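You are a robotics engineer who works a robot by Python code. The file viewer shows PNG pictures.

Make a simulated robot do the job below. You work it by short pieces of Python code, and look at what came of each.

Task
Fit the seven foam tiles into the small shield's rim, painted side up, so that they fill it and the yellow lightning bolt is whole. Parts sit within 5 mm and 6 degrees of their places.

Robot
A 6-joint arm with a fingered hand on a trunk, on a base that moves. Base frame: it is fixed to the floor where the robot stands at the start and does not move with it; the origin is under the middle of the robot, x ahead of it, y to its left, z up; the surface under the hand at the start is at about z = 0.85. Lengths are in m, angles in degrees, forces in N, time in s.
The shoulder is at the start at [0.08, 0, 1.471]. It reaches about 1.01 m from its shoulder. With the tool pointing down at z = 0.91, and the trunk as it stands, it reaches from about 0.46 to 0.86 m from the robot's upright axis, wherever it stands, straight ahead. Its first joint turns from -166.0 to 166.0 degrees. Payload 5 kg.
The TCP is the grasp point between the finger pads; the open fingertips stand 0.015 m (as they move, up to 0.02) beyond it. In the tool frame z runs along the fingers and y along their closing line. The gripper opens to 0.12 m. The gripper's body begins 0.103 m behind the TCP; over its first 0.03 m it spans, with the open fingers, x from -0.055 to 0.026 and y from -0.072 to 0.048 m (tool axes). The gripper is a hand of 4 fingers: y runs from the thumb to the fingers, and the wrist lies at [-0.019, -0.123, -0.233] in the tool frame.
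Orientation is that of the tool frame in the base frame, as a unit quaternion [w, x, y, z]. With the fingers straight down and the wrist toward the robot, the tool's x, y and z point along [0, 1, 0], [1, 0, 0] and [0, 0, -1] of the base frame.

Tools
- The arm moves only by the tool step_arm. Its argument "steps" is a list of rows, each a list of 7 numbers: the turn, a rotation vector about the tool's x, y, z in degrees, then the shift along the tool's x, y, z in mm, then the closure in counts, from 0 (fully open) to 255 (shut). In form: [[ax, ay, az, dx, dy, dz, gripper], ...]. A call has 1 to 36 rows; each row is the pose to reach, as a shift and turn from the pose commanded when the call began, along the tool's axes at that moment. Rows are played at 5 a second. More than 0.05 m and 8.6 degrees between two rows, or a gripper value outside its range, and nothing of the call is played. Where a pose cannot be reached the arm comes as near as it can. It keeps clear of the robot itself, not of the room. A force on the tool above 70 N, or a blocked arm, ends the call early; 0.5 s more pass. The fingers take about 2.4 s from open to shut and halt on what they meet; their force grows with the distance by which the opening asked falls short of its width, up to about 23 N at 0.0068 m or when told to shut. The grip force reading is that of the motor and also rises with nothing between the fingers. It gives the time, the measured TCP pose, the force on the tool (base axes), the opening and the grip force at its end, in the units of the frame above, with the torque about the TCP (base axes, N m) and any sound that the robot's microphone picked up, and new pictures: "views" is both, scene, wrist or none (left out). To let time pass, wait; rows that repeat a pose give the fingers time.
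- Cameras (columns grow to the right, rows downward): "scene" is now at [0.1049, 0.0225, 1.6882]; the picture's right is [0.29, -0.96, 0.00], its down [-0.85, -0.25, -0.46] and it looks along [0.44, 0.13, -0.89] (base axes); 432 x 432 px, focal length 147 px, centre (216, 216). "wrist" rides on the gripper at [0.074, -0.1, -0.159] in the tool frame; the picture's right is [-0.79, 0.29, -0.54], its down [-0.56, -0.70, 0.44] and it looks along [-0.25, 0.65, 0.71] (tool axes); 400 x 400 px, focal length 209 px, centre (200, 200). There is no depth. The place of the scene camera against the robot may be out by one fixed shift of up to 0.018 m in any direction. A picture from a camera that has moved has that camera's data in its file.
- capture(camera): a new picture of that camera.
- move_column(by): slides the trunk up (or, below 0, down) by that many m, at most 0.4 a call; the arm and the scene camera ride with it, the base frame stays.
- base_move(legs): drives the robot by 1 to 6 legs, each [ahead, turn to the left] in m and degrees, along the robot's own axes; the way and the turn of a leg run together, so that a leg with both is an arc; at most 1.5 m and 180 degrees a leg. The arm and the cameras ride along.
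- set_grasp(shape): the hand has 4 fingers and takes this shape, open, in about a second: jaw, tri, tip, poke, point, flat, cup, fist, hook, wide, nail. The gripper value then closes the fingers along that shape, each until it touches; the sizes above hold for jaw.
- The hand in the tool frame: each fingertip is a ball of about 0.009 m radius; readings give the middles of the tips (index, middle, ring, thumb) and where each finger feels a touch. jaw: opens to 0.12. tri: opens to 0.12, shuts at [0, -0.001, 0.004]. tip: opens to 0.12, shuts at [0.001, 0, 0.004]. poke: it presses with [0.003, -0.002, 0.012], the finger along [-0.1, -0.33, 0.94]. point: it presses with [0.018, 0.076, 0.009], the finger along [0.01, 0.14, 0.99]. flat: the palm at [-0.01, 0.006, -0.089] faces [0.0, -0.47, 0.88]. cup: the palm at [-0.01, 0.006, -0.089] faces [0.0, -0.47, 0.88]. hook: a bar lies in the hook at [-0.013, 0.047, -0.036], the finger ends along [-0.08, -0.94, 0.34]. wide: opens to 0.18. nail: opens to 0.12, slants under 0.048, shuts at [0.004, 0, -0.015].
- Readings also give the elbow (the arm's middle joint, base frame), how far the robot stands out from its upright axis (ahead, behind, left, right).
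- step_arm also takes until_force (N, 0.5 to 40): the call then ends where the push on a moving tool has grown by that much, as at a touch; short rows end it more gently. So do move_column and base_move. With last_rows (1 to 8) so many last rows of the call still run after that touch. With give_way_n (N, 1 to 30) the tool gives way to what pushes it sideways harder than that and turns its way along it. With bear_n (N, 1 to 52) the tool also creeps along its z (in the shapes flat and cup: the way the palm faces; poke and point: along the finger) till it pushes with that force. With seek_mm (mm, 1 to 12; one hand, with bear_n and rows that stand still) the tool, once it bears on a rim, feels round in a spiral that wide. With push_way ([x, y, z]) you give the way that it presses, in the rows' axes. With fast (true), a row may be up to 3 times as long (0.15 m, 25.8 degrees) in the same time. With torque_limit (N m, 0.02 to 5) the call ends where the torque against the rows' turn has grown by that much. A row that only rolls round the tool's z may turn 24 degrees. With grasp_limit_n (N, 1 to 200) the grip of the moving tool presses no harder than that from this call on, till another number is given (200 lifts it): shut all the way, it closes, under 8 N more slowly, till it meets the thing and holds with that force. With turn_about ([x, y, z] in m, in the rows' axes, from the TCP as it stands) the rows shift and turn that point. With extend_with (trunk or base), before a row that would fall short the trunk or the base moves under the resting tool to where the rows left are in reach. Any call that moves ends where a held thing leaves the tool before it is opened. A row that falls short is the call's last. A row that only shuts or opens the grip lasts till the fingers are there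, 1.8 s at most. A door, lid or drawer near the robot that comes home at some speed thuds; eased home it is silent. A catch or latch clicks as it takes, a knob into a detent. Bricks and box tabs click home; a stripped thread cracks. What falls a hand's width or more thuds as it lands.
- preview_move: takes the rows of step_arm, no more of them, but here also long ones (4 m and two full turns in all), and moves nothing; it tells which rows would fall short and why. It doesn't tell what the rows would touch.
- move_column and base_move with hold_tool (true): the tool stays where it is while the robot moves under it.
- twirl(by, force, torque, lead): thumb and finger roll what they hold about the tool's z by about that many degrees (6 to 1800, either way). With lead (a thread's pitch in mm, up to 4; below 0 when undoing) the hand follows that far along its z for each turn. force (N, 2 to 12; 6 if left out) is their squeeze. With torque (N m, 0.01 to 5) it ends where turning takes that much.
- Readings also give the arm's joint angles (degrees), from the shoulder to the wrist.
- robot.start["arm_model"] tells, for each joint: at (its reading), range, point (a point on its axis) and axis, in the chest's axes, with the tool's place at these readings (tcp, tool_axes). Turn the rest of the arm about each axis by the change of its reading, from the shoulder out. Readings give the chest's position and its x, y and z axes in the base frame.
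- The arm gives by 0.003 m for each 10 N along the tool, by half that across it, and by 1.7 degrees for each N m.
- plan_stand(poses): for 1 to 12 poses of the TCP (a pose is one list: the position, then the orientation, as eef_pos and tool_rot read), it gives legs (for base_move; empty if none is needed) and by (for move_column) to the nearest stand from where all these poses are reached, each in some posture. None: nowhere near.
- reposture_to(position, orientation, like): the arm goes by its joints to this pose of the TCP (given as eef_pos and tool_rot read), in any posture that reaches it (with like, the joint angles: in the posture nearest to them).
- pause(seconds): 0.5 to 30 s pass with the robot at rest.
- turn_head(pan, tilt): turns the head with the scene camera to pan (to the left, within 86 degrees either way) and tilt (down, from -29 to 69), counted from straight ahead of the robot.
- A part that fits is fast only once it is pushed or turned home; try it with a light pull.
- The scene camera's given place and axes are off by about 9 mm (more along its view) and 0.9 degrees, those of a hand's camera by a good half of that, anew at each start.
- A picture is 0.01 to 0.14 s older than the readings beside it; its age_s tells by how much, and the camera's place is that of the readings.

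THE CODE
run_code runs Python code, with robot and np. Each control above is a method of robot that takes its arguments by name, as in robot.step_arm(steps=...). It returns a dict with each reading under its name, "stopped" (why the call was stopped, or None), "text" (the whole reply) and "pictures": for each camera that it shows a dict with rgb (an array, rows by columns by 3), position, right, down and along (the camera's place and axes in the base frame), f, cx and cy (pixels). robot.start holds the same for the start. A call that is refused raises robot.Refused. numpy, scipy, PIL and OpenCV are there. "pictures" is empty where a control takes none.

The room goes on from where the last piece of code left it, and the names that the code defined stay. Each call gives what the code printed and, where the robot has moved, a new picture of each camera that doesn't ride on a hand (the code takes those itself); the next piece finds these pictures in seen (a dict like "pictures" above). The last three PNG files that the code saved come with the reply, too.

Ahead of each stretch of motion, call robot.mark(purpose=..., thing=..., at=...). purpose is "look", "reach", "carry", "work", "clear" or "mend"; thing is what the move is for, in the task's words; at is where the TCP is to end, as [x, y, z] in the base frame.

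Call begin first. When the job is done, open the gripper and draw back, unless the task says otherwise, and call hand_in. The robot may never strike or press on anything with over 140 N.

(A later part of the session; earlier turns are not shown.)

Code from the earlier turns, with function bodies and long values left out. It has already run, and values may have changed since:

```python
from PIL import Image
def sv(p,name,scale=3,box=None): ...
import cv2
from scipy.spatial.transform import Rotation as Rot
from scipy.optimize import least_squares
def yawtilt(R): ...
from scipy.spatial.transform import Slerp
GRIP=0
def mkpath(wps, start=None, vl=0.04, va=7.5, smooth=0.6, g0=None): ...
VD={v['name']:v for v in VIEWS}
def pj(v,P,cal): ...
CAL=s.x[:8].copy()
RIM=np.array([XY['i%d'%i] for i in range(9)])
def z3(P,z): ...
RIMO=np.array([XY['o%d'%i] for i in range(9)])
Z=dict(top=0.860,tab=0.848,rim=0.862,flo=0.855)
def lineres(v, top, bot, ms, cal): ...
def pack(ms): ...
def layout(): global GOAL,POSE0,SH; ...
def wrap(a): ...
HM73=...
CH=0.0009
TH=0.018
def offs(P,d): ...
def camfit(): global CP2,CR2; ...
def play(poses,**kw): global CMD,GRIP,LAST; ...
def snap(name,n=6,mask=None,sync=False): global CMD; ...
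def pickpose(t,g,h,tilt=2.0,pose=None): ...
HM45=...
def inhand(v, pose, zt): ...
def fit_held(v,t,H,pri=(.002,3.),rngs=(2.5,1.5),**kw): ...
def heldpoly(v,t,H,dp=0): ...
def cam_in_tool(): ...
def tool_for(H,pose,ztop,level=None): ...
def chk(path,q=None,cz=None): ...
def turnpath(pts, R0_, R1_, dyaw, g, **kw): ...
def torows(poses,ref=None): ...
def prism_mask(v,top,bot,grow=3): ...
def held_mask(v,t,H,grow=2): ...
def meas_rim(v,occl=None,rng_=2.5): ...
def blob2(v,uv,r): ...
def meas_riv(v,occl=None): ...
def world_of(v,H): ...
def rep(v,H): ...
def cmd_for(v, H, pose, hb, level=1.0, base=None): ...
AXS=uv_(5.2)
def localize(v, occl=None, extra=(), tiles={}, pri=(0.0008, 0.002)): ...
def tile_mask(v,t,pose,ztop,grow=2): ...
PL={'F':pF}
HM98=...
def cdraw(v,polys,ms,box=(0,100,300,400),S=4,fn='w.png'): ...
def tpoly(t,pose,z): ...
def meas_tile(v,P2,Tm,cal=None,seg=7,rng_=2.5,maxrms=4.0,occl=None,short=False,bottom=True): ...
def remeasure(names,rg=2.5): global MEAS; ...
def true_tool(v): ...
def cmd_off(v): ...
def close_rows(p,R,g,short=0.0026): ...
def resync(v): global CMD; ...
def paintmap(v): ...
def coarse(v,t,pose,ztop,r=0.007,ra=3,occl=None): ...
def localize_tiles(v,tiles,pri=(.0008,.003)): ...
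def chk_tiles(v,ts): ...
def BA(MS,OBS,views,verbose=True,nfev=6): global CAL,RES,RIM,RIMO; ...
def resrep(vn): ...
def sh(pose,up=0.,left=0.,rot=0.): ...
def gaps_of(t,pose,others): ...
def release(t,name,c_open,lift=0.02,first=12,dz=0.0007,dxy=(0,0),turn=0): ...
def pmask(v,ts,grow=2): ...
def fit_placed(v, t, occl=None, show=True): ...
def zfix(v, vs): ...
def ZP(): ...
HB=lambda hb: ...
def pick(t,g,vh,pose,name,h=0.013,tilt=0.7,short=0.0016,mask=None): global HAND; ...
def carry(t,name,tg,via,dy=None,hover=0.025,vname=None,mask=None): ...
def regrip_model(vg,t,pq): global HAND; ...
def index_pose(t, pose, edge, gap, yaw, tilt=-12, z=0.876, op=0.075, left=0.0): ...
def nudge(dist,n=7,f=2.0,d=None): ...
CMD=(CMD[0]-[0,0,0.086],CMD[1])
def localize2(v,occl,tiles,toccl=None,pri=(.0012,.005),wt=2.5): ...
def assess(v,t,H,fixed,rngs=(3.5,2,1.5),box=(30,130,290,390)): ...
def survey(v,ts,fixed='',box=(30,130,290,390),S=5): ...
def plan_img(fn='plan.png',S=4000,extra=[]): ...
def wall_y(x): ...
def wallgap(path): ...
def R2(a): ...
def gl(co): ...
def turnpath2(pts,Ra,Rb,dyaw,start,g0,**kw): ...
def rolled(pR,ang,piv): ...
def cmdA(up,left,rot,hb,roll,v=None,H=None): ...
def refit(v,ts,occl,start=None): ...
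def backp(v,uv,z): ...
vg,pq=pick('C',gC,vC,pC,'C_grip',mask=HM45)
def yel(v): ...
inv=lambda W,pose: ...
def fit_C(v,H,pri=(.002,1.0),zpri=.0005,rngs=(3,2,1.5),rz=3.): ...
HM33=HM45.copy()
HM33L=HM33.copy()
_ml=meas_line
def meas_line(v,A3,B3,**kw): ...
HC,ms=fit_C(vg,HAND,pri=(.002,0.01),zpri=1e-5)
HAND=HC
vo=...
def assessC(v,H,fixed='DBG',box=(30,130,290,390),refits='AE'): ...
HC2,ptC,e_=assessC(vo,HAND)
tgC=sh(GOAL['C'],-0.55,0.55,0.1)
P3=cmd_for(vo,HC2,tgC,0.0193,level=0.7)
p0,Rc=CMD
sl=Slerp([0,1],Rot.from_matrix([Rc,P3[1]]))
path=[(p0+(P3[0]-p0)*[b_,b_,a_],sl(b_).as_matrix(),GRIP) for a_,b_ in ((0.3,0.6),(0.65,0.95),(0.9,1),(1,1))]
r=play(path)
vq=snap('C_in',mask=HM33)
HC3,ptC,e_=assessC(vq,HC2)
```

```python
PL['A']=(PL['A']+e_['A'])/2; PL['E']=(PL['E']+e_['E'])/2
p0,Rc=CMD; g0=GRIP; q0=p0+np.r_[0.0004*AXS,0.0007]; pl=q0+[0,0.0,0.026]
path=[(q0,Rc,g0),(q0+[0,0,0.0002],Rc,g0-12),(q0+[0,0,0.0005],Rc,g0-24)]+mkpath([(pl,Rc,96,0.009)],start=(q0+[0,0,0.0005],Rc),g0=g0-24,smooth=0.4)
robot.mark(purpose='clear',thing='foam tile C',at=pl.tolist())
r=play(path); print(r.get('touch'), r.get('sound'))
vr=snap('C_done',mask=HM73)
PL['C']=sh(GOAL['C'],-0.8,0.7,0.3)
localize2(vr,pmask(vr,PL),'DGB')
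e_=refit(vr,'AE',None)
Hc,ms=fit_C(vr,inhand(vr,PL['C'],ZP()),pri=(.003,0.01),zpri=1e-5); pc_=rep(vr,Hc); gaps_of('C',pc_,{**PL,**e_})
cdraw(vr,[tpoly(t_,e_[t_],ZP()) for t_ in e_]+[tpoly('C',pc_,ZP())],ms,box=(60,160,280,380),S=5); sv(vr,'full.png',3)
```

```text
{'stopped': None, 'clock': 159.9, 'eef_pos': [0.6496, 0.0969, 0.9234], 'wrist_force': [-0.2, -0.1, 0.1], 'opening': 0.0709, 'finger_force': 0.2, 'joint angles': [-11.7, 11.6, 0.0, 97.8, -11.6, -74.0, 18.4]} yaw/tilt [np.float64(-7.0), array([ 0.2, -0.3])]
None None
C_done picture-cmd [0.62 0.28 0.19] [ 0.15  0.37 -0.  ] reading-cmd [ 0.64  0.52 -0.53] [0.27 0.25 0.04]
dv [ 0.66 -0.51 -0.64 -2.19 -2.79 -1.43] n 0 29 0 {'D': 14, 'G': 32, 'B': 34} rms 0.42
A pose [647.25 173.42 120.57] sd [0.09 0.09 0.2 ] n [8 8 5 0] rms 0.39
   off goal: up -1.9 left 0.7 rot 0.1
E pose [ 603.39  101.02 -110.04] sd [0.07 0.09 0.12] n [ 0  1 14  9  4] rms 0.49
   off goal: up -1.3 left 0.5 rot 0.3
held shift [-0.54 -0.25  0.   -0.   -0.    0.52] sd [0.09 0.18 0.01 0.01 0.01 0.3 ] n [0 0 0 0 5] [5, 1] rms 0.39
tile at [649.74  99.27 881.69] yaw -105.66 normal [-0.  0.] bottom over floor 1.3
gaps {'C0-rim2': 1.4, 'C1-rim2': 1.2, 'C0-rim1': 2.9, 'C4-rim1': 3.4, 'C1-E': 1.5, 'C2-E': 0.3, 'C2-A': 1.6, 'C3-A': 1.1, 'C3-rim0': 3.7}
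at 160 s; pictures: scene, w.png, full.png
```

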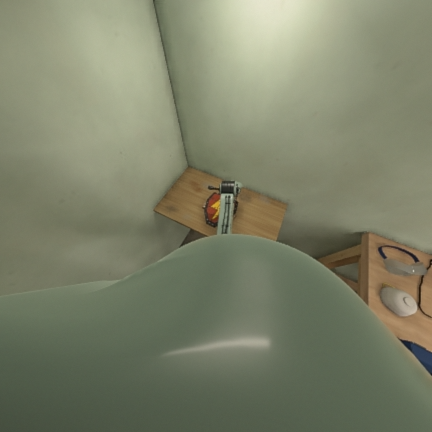

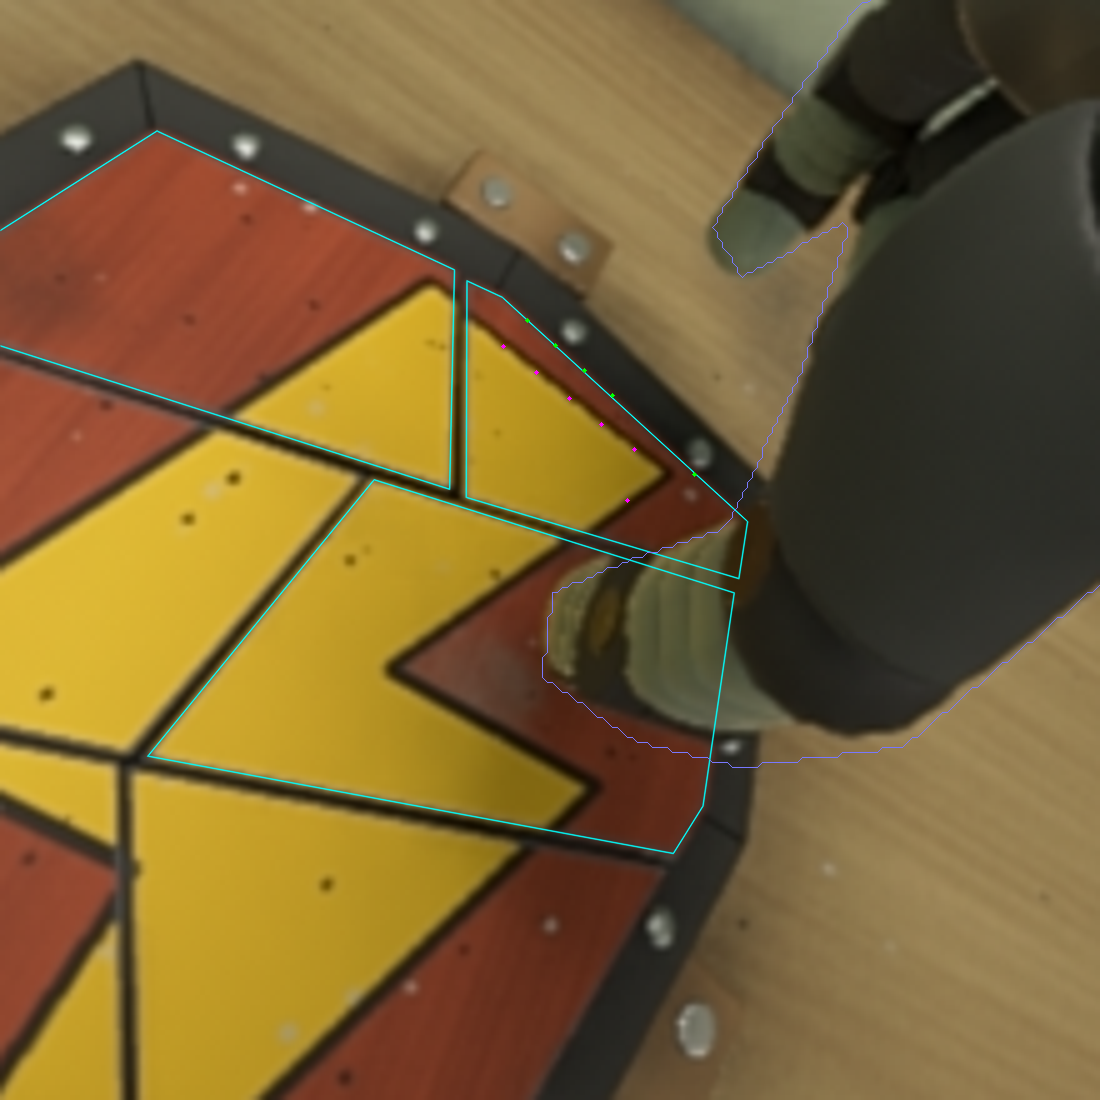

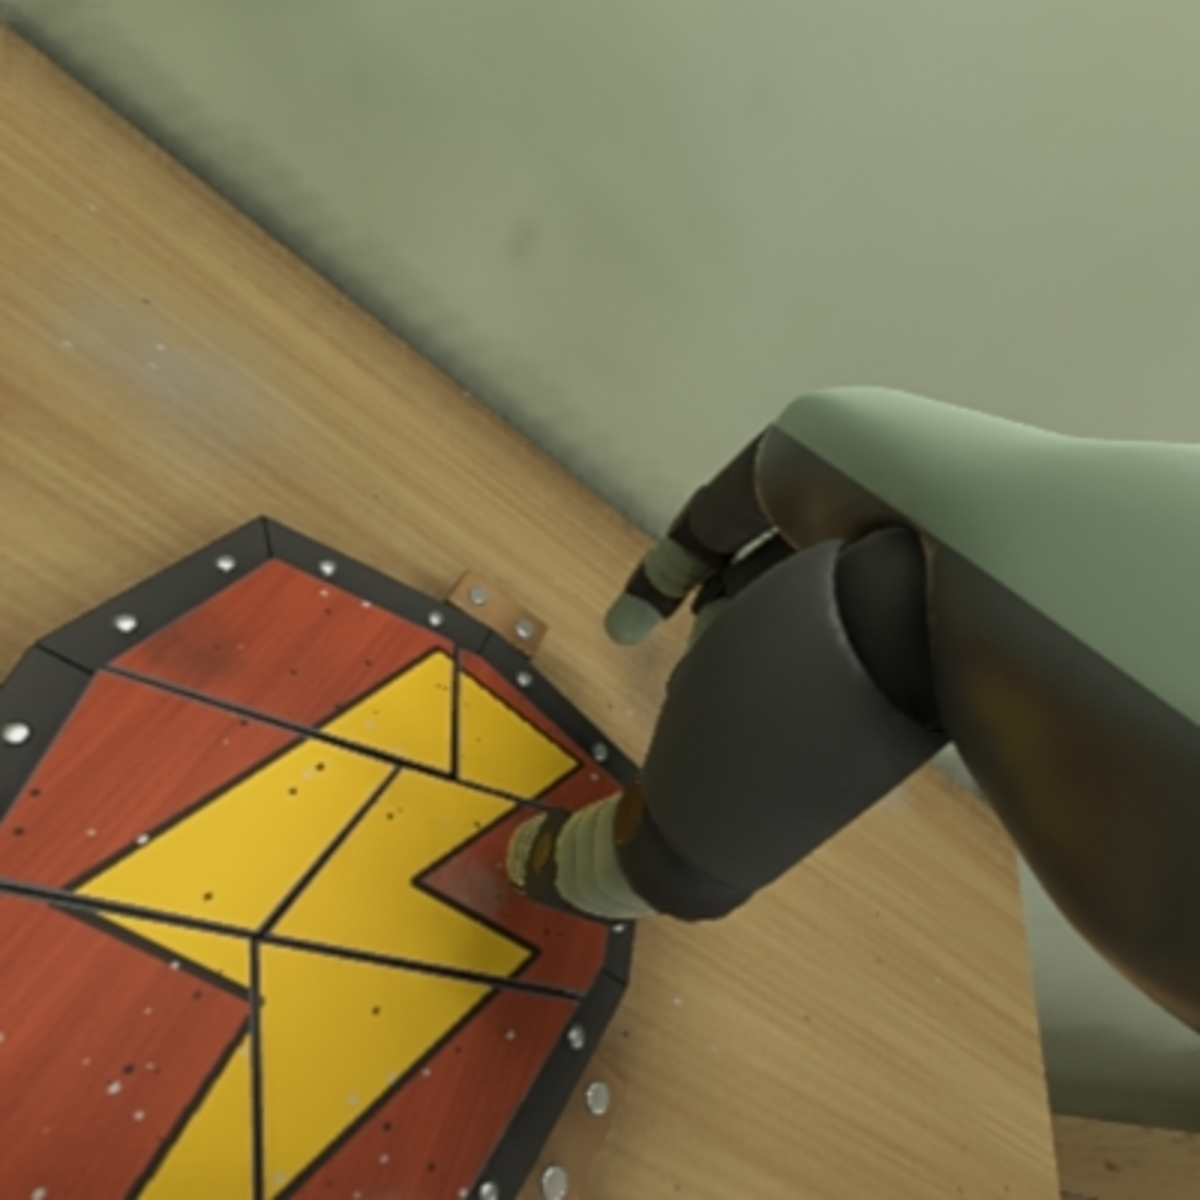

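```python
PL['C']=pc_.copy(); PL['A']=(PL['A']+e_['A'])/2
p0,Rc=CMD
def fake(p_,R_):
    return dict(R0=R_@CR2,position=p_+R_@CP2,dv=np.zeros(6))
HMW=cv2.dilate(HM98|HM73,np.ones((9,9),np.uint8))
for cand_ in [(0.59,0.03,0.99),(0.58,0.02,1.0),(0.57,0.0,1.02),(0.60,0.02,1.0)]:
    uv=pj(fake(np.array(cand_),Rc),z3(RIMO,Z['rim']),CAL); u2=np.clip(uv,0,399).astype(int)
    print(cand_,np.round(uv.min(0)),np.round(uv.max(0)),HMW[u2[:,1],u2[:,0]])
pe=np.array([0.575,0.01,1.01])
path=mkpath([(p0+[-0.004,-0.004,0.03],Rc,70,0.03),(pe,Rc,0,0.04)])
pv=robot.preview_move(steps=torows(path))['text']; print(len(path),pv[:100]); assert pv.startswith('every')
robot.mark(purpose='clear',thing='the finished shield',at=pe.tolist())
r=play(path)
vf=snap('final',mask=HMW); sv(vf,'full.png',3)
```

```text
(0.59, 0.03, 0.99) [-117.  143.] [164. 394.] [0 0 0 0 0 0 0 0 0]
(0.58, 0.02, 1.0) [-112.  140.] [158. 372.] [0 0 0 0 0 0 0 0 0]
(0.57, 0.0, 1.02) [-117.  137.] [144. 350.] [0 0 0 0 0 0 0 0 0]
(0.6, 0.02, 1.0) [-145.  148.] [154. 406.] [0 0 0 0 0 0 0 0 0]
6 every row is in reach
fingertips at the last pose, as now bent (base frame): [[0.619, 0.005, 1.005],
{'stopped': None, 'clock': 161.6, 'eef_pos': [0.5729, 0.011, 1.0085], 'wrist_force': [0.8, 0.0, -0.5], 'opening': 0.1135, 'finger_force': 0.1, 'joint angles': [-0.8, 4.7, 0.0, 122.2, -4.6, -89.7, 6.3]} yaw/tilt [np.float64(-7.1), array([ 0.1, -0.4])]
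final picture-cmd [-0.99  0.72 -1.8 ] [0.23 0.12 0.02] reading-cmd [-2.1  1.  -1.5] [ 0.1   0.09 -0.04]
at 162 s; pictures: scene, full.png
```

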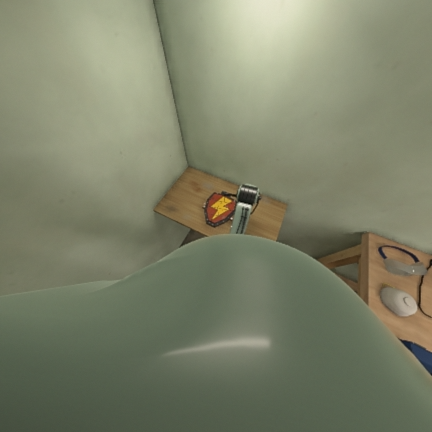

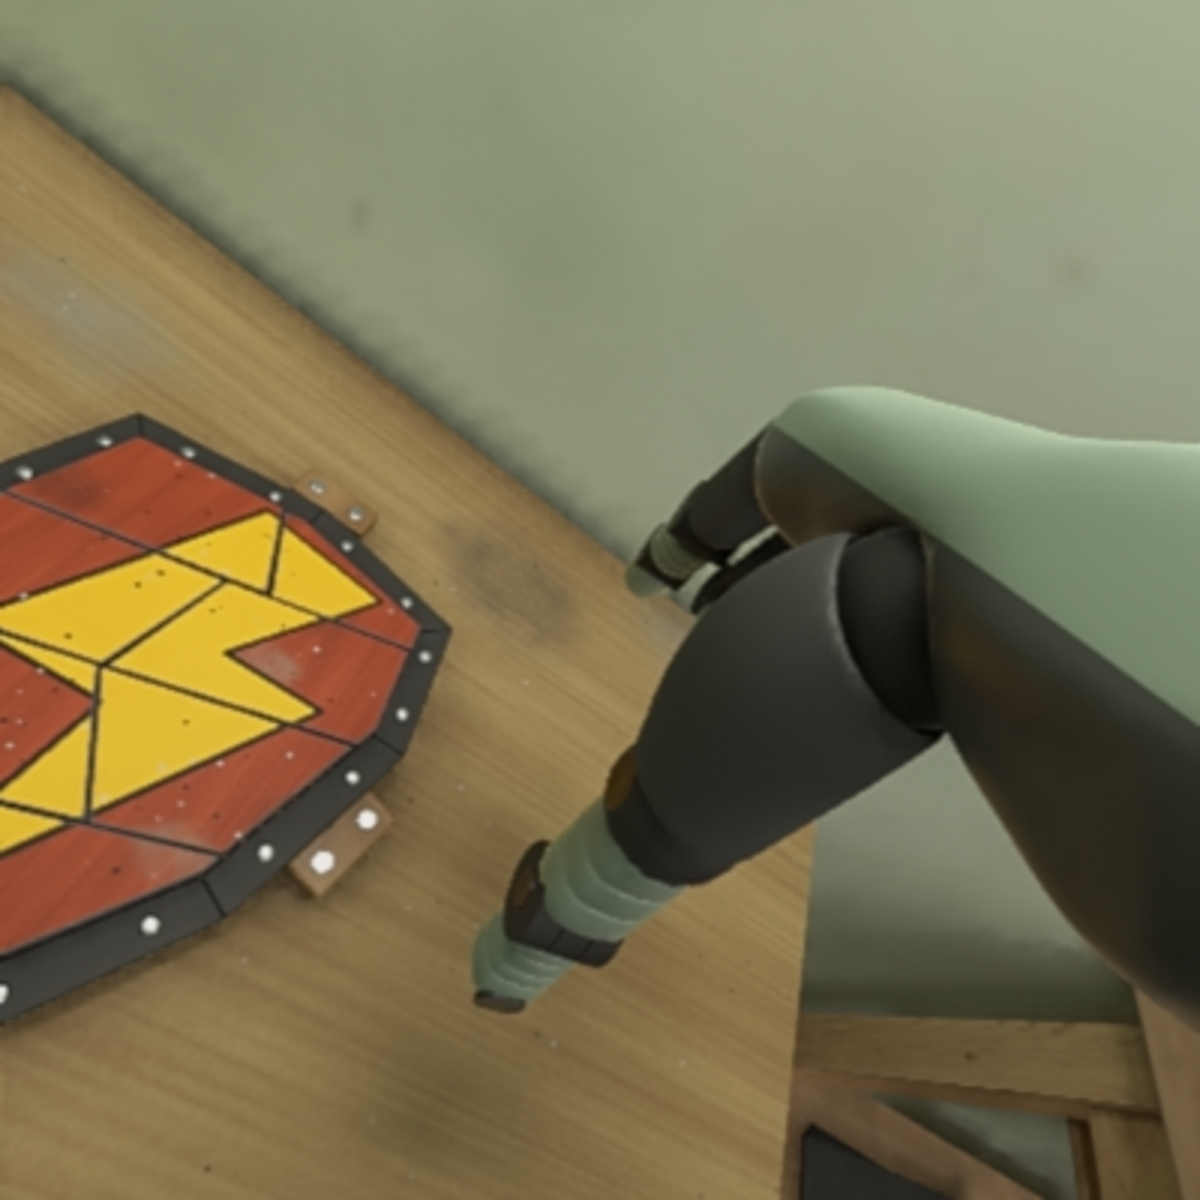

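```python
localize2(vf,pmask(vf,PL),'ABDEGF')
VS=[vf,VD['C_done'],VD['A_done']]
for t_ in 'ABCDEFG':
    vs=[v_ for v_ in VS if not (t_=='C' and v_ is VD['A_done'])]+([VD['E_push2']] if t_ in 'F' else [])
    P=SH[t_]; pa=offs(P,-CH); x=np.r_[PL[t_],0,0,0.]
    def Wf(p_,dp,x): 
        q=p_@R2(x[2]).T; return np.c_[q+x[:2],ZP()+x[3]*1e-3+q@np.radians(x[4:6])-dp]
    for rg in (2.5,1.5):
        M=[meas_tile(v_,P,lambda p_,dp:Wf(p_,dp,x),rng_=rg,short=True,bottom=False) for v_ in vs]
        s_=least_squares(lambda y:np.concatenate([lineres(v_,Wf(pa,0,y),Wf(P,TH,y),pack(m),CAL) for v_,m in zip(vs,M) if m]+[y[3:]/[4,6,6]]),x,x_scale=[.001,.001,1,1,1,1],loss='soft_l1'); x=s_.x
    sd=np.sqrt(np.diag(np.linalg.inv(s_.jac.T@s_.jac))); d_=x[:3]-GOAL[t_]
    print(t_,'off its place %.1f mm, %.1f deg; height %+.1f +-%.1f mm; tilt %.1f %.1f +-%.1f deg; n'%(np.linalg.norm(d_[:2])*1e3,wrap(d_[2]),x[3],sd[3],x[4],x[5],sd[4:].max()),[len(m) for m in M])
cdraw(vf,[tpoly(t_,PL[t_],ZP()) for t_ in PL],[],box=(0,125,165,345),S=6)
sc=np.mean([robot.capture(camera='scene')['pictures']['scene']['rgb'] for _ in range(6)],0).round().astype(np.uint8)
Image.fromarray(sc).crop((145,155,300,255)).resize((1240,800),Image.LANCZOS).save('b1.png')
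```

```text
dv [ 0.19 -0.93  0.59  1.16  2.13 -2.81] n 0 16 0 {'A': 12, 'B': 8, 'D': 8, 'E': 9, 'G': 14, 'F': 11} rms 0.60
A off its place 2.4 mm, -0.2 deg; height +0.7 +-0.5 mm; tilt 0.5 -0.7 +-0.9 deg; n [13, 19, 12]
B off its place 1.4 mm, -0.4 deg; height -0.1 +-0.2 mm; tilt -0.6 -0.1 +-0.5 deg; n [8, 33, 27]
C off its place 1.1 mm, 1.2 deg; height -0.7 +-4.0 mm; tilt -0.2 0.9 +-5.9 deg; n [6, 5]
D off its place 0.9 mm, 0.1 deg; height -1.9 +-0.8 mm; tilt 0.2 -2.9 +-1.4 deg; n [8, 13, 22]
E off its place 1.5 mm, 0.2 deg; height +0.4 +-0.4 mm; tilt -0.1 -0.4 +-0.4 deg; n [10, 28, 19]
F off its place 0.6 mm, 0.1 deg; height -0.6 +-0.3 mm; tilt -1.1 -0.6 +-0.7 deg; n [11, 0, 0, 50]
G off its place 1.2 mm, 0.0 deg; height +0.5 +-0.4 mm; tilt -0.8 0.1 +-0.6 deg; n [17, 33, 12]
at 162 s; pictures: w.png, b1.png
```

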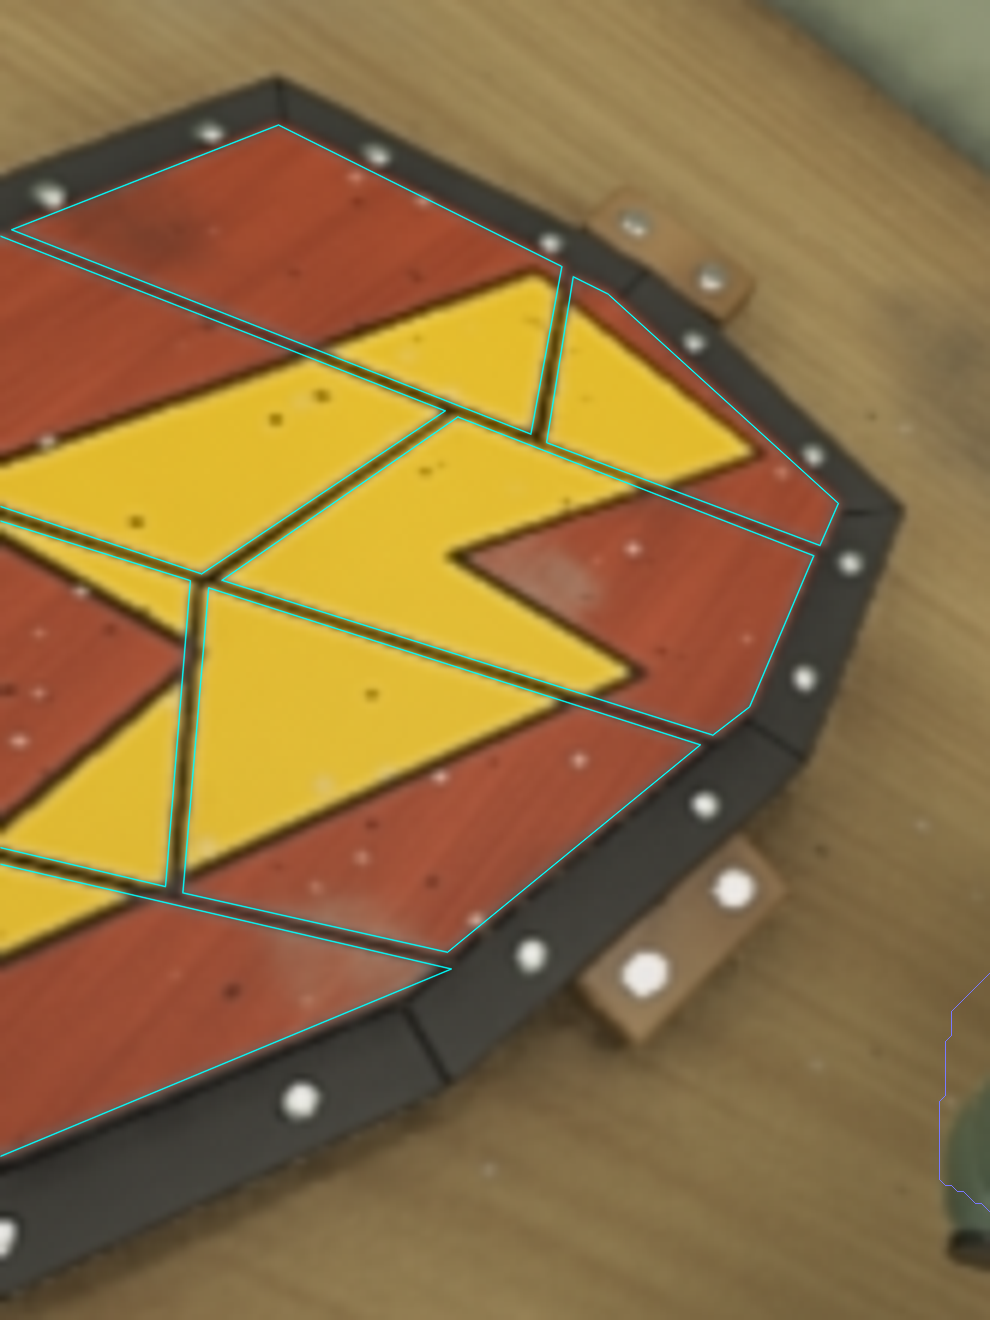

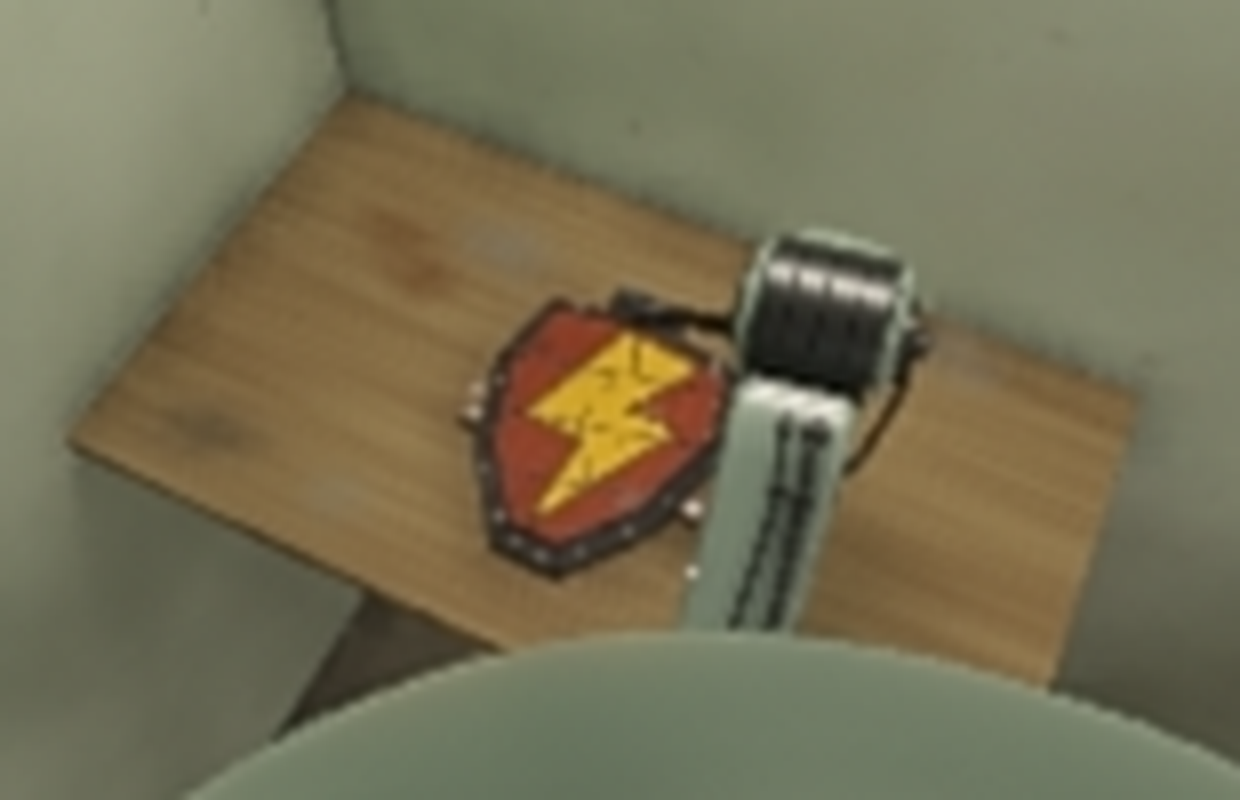

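Request:
hand_in()

```text
Handed in.
```

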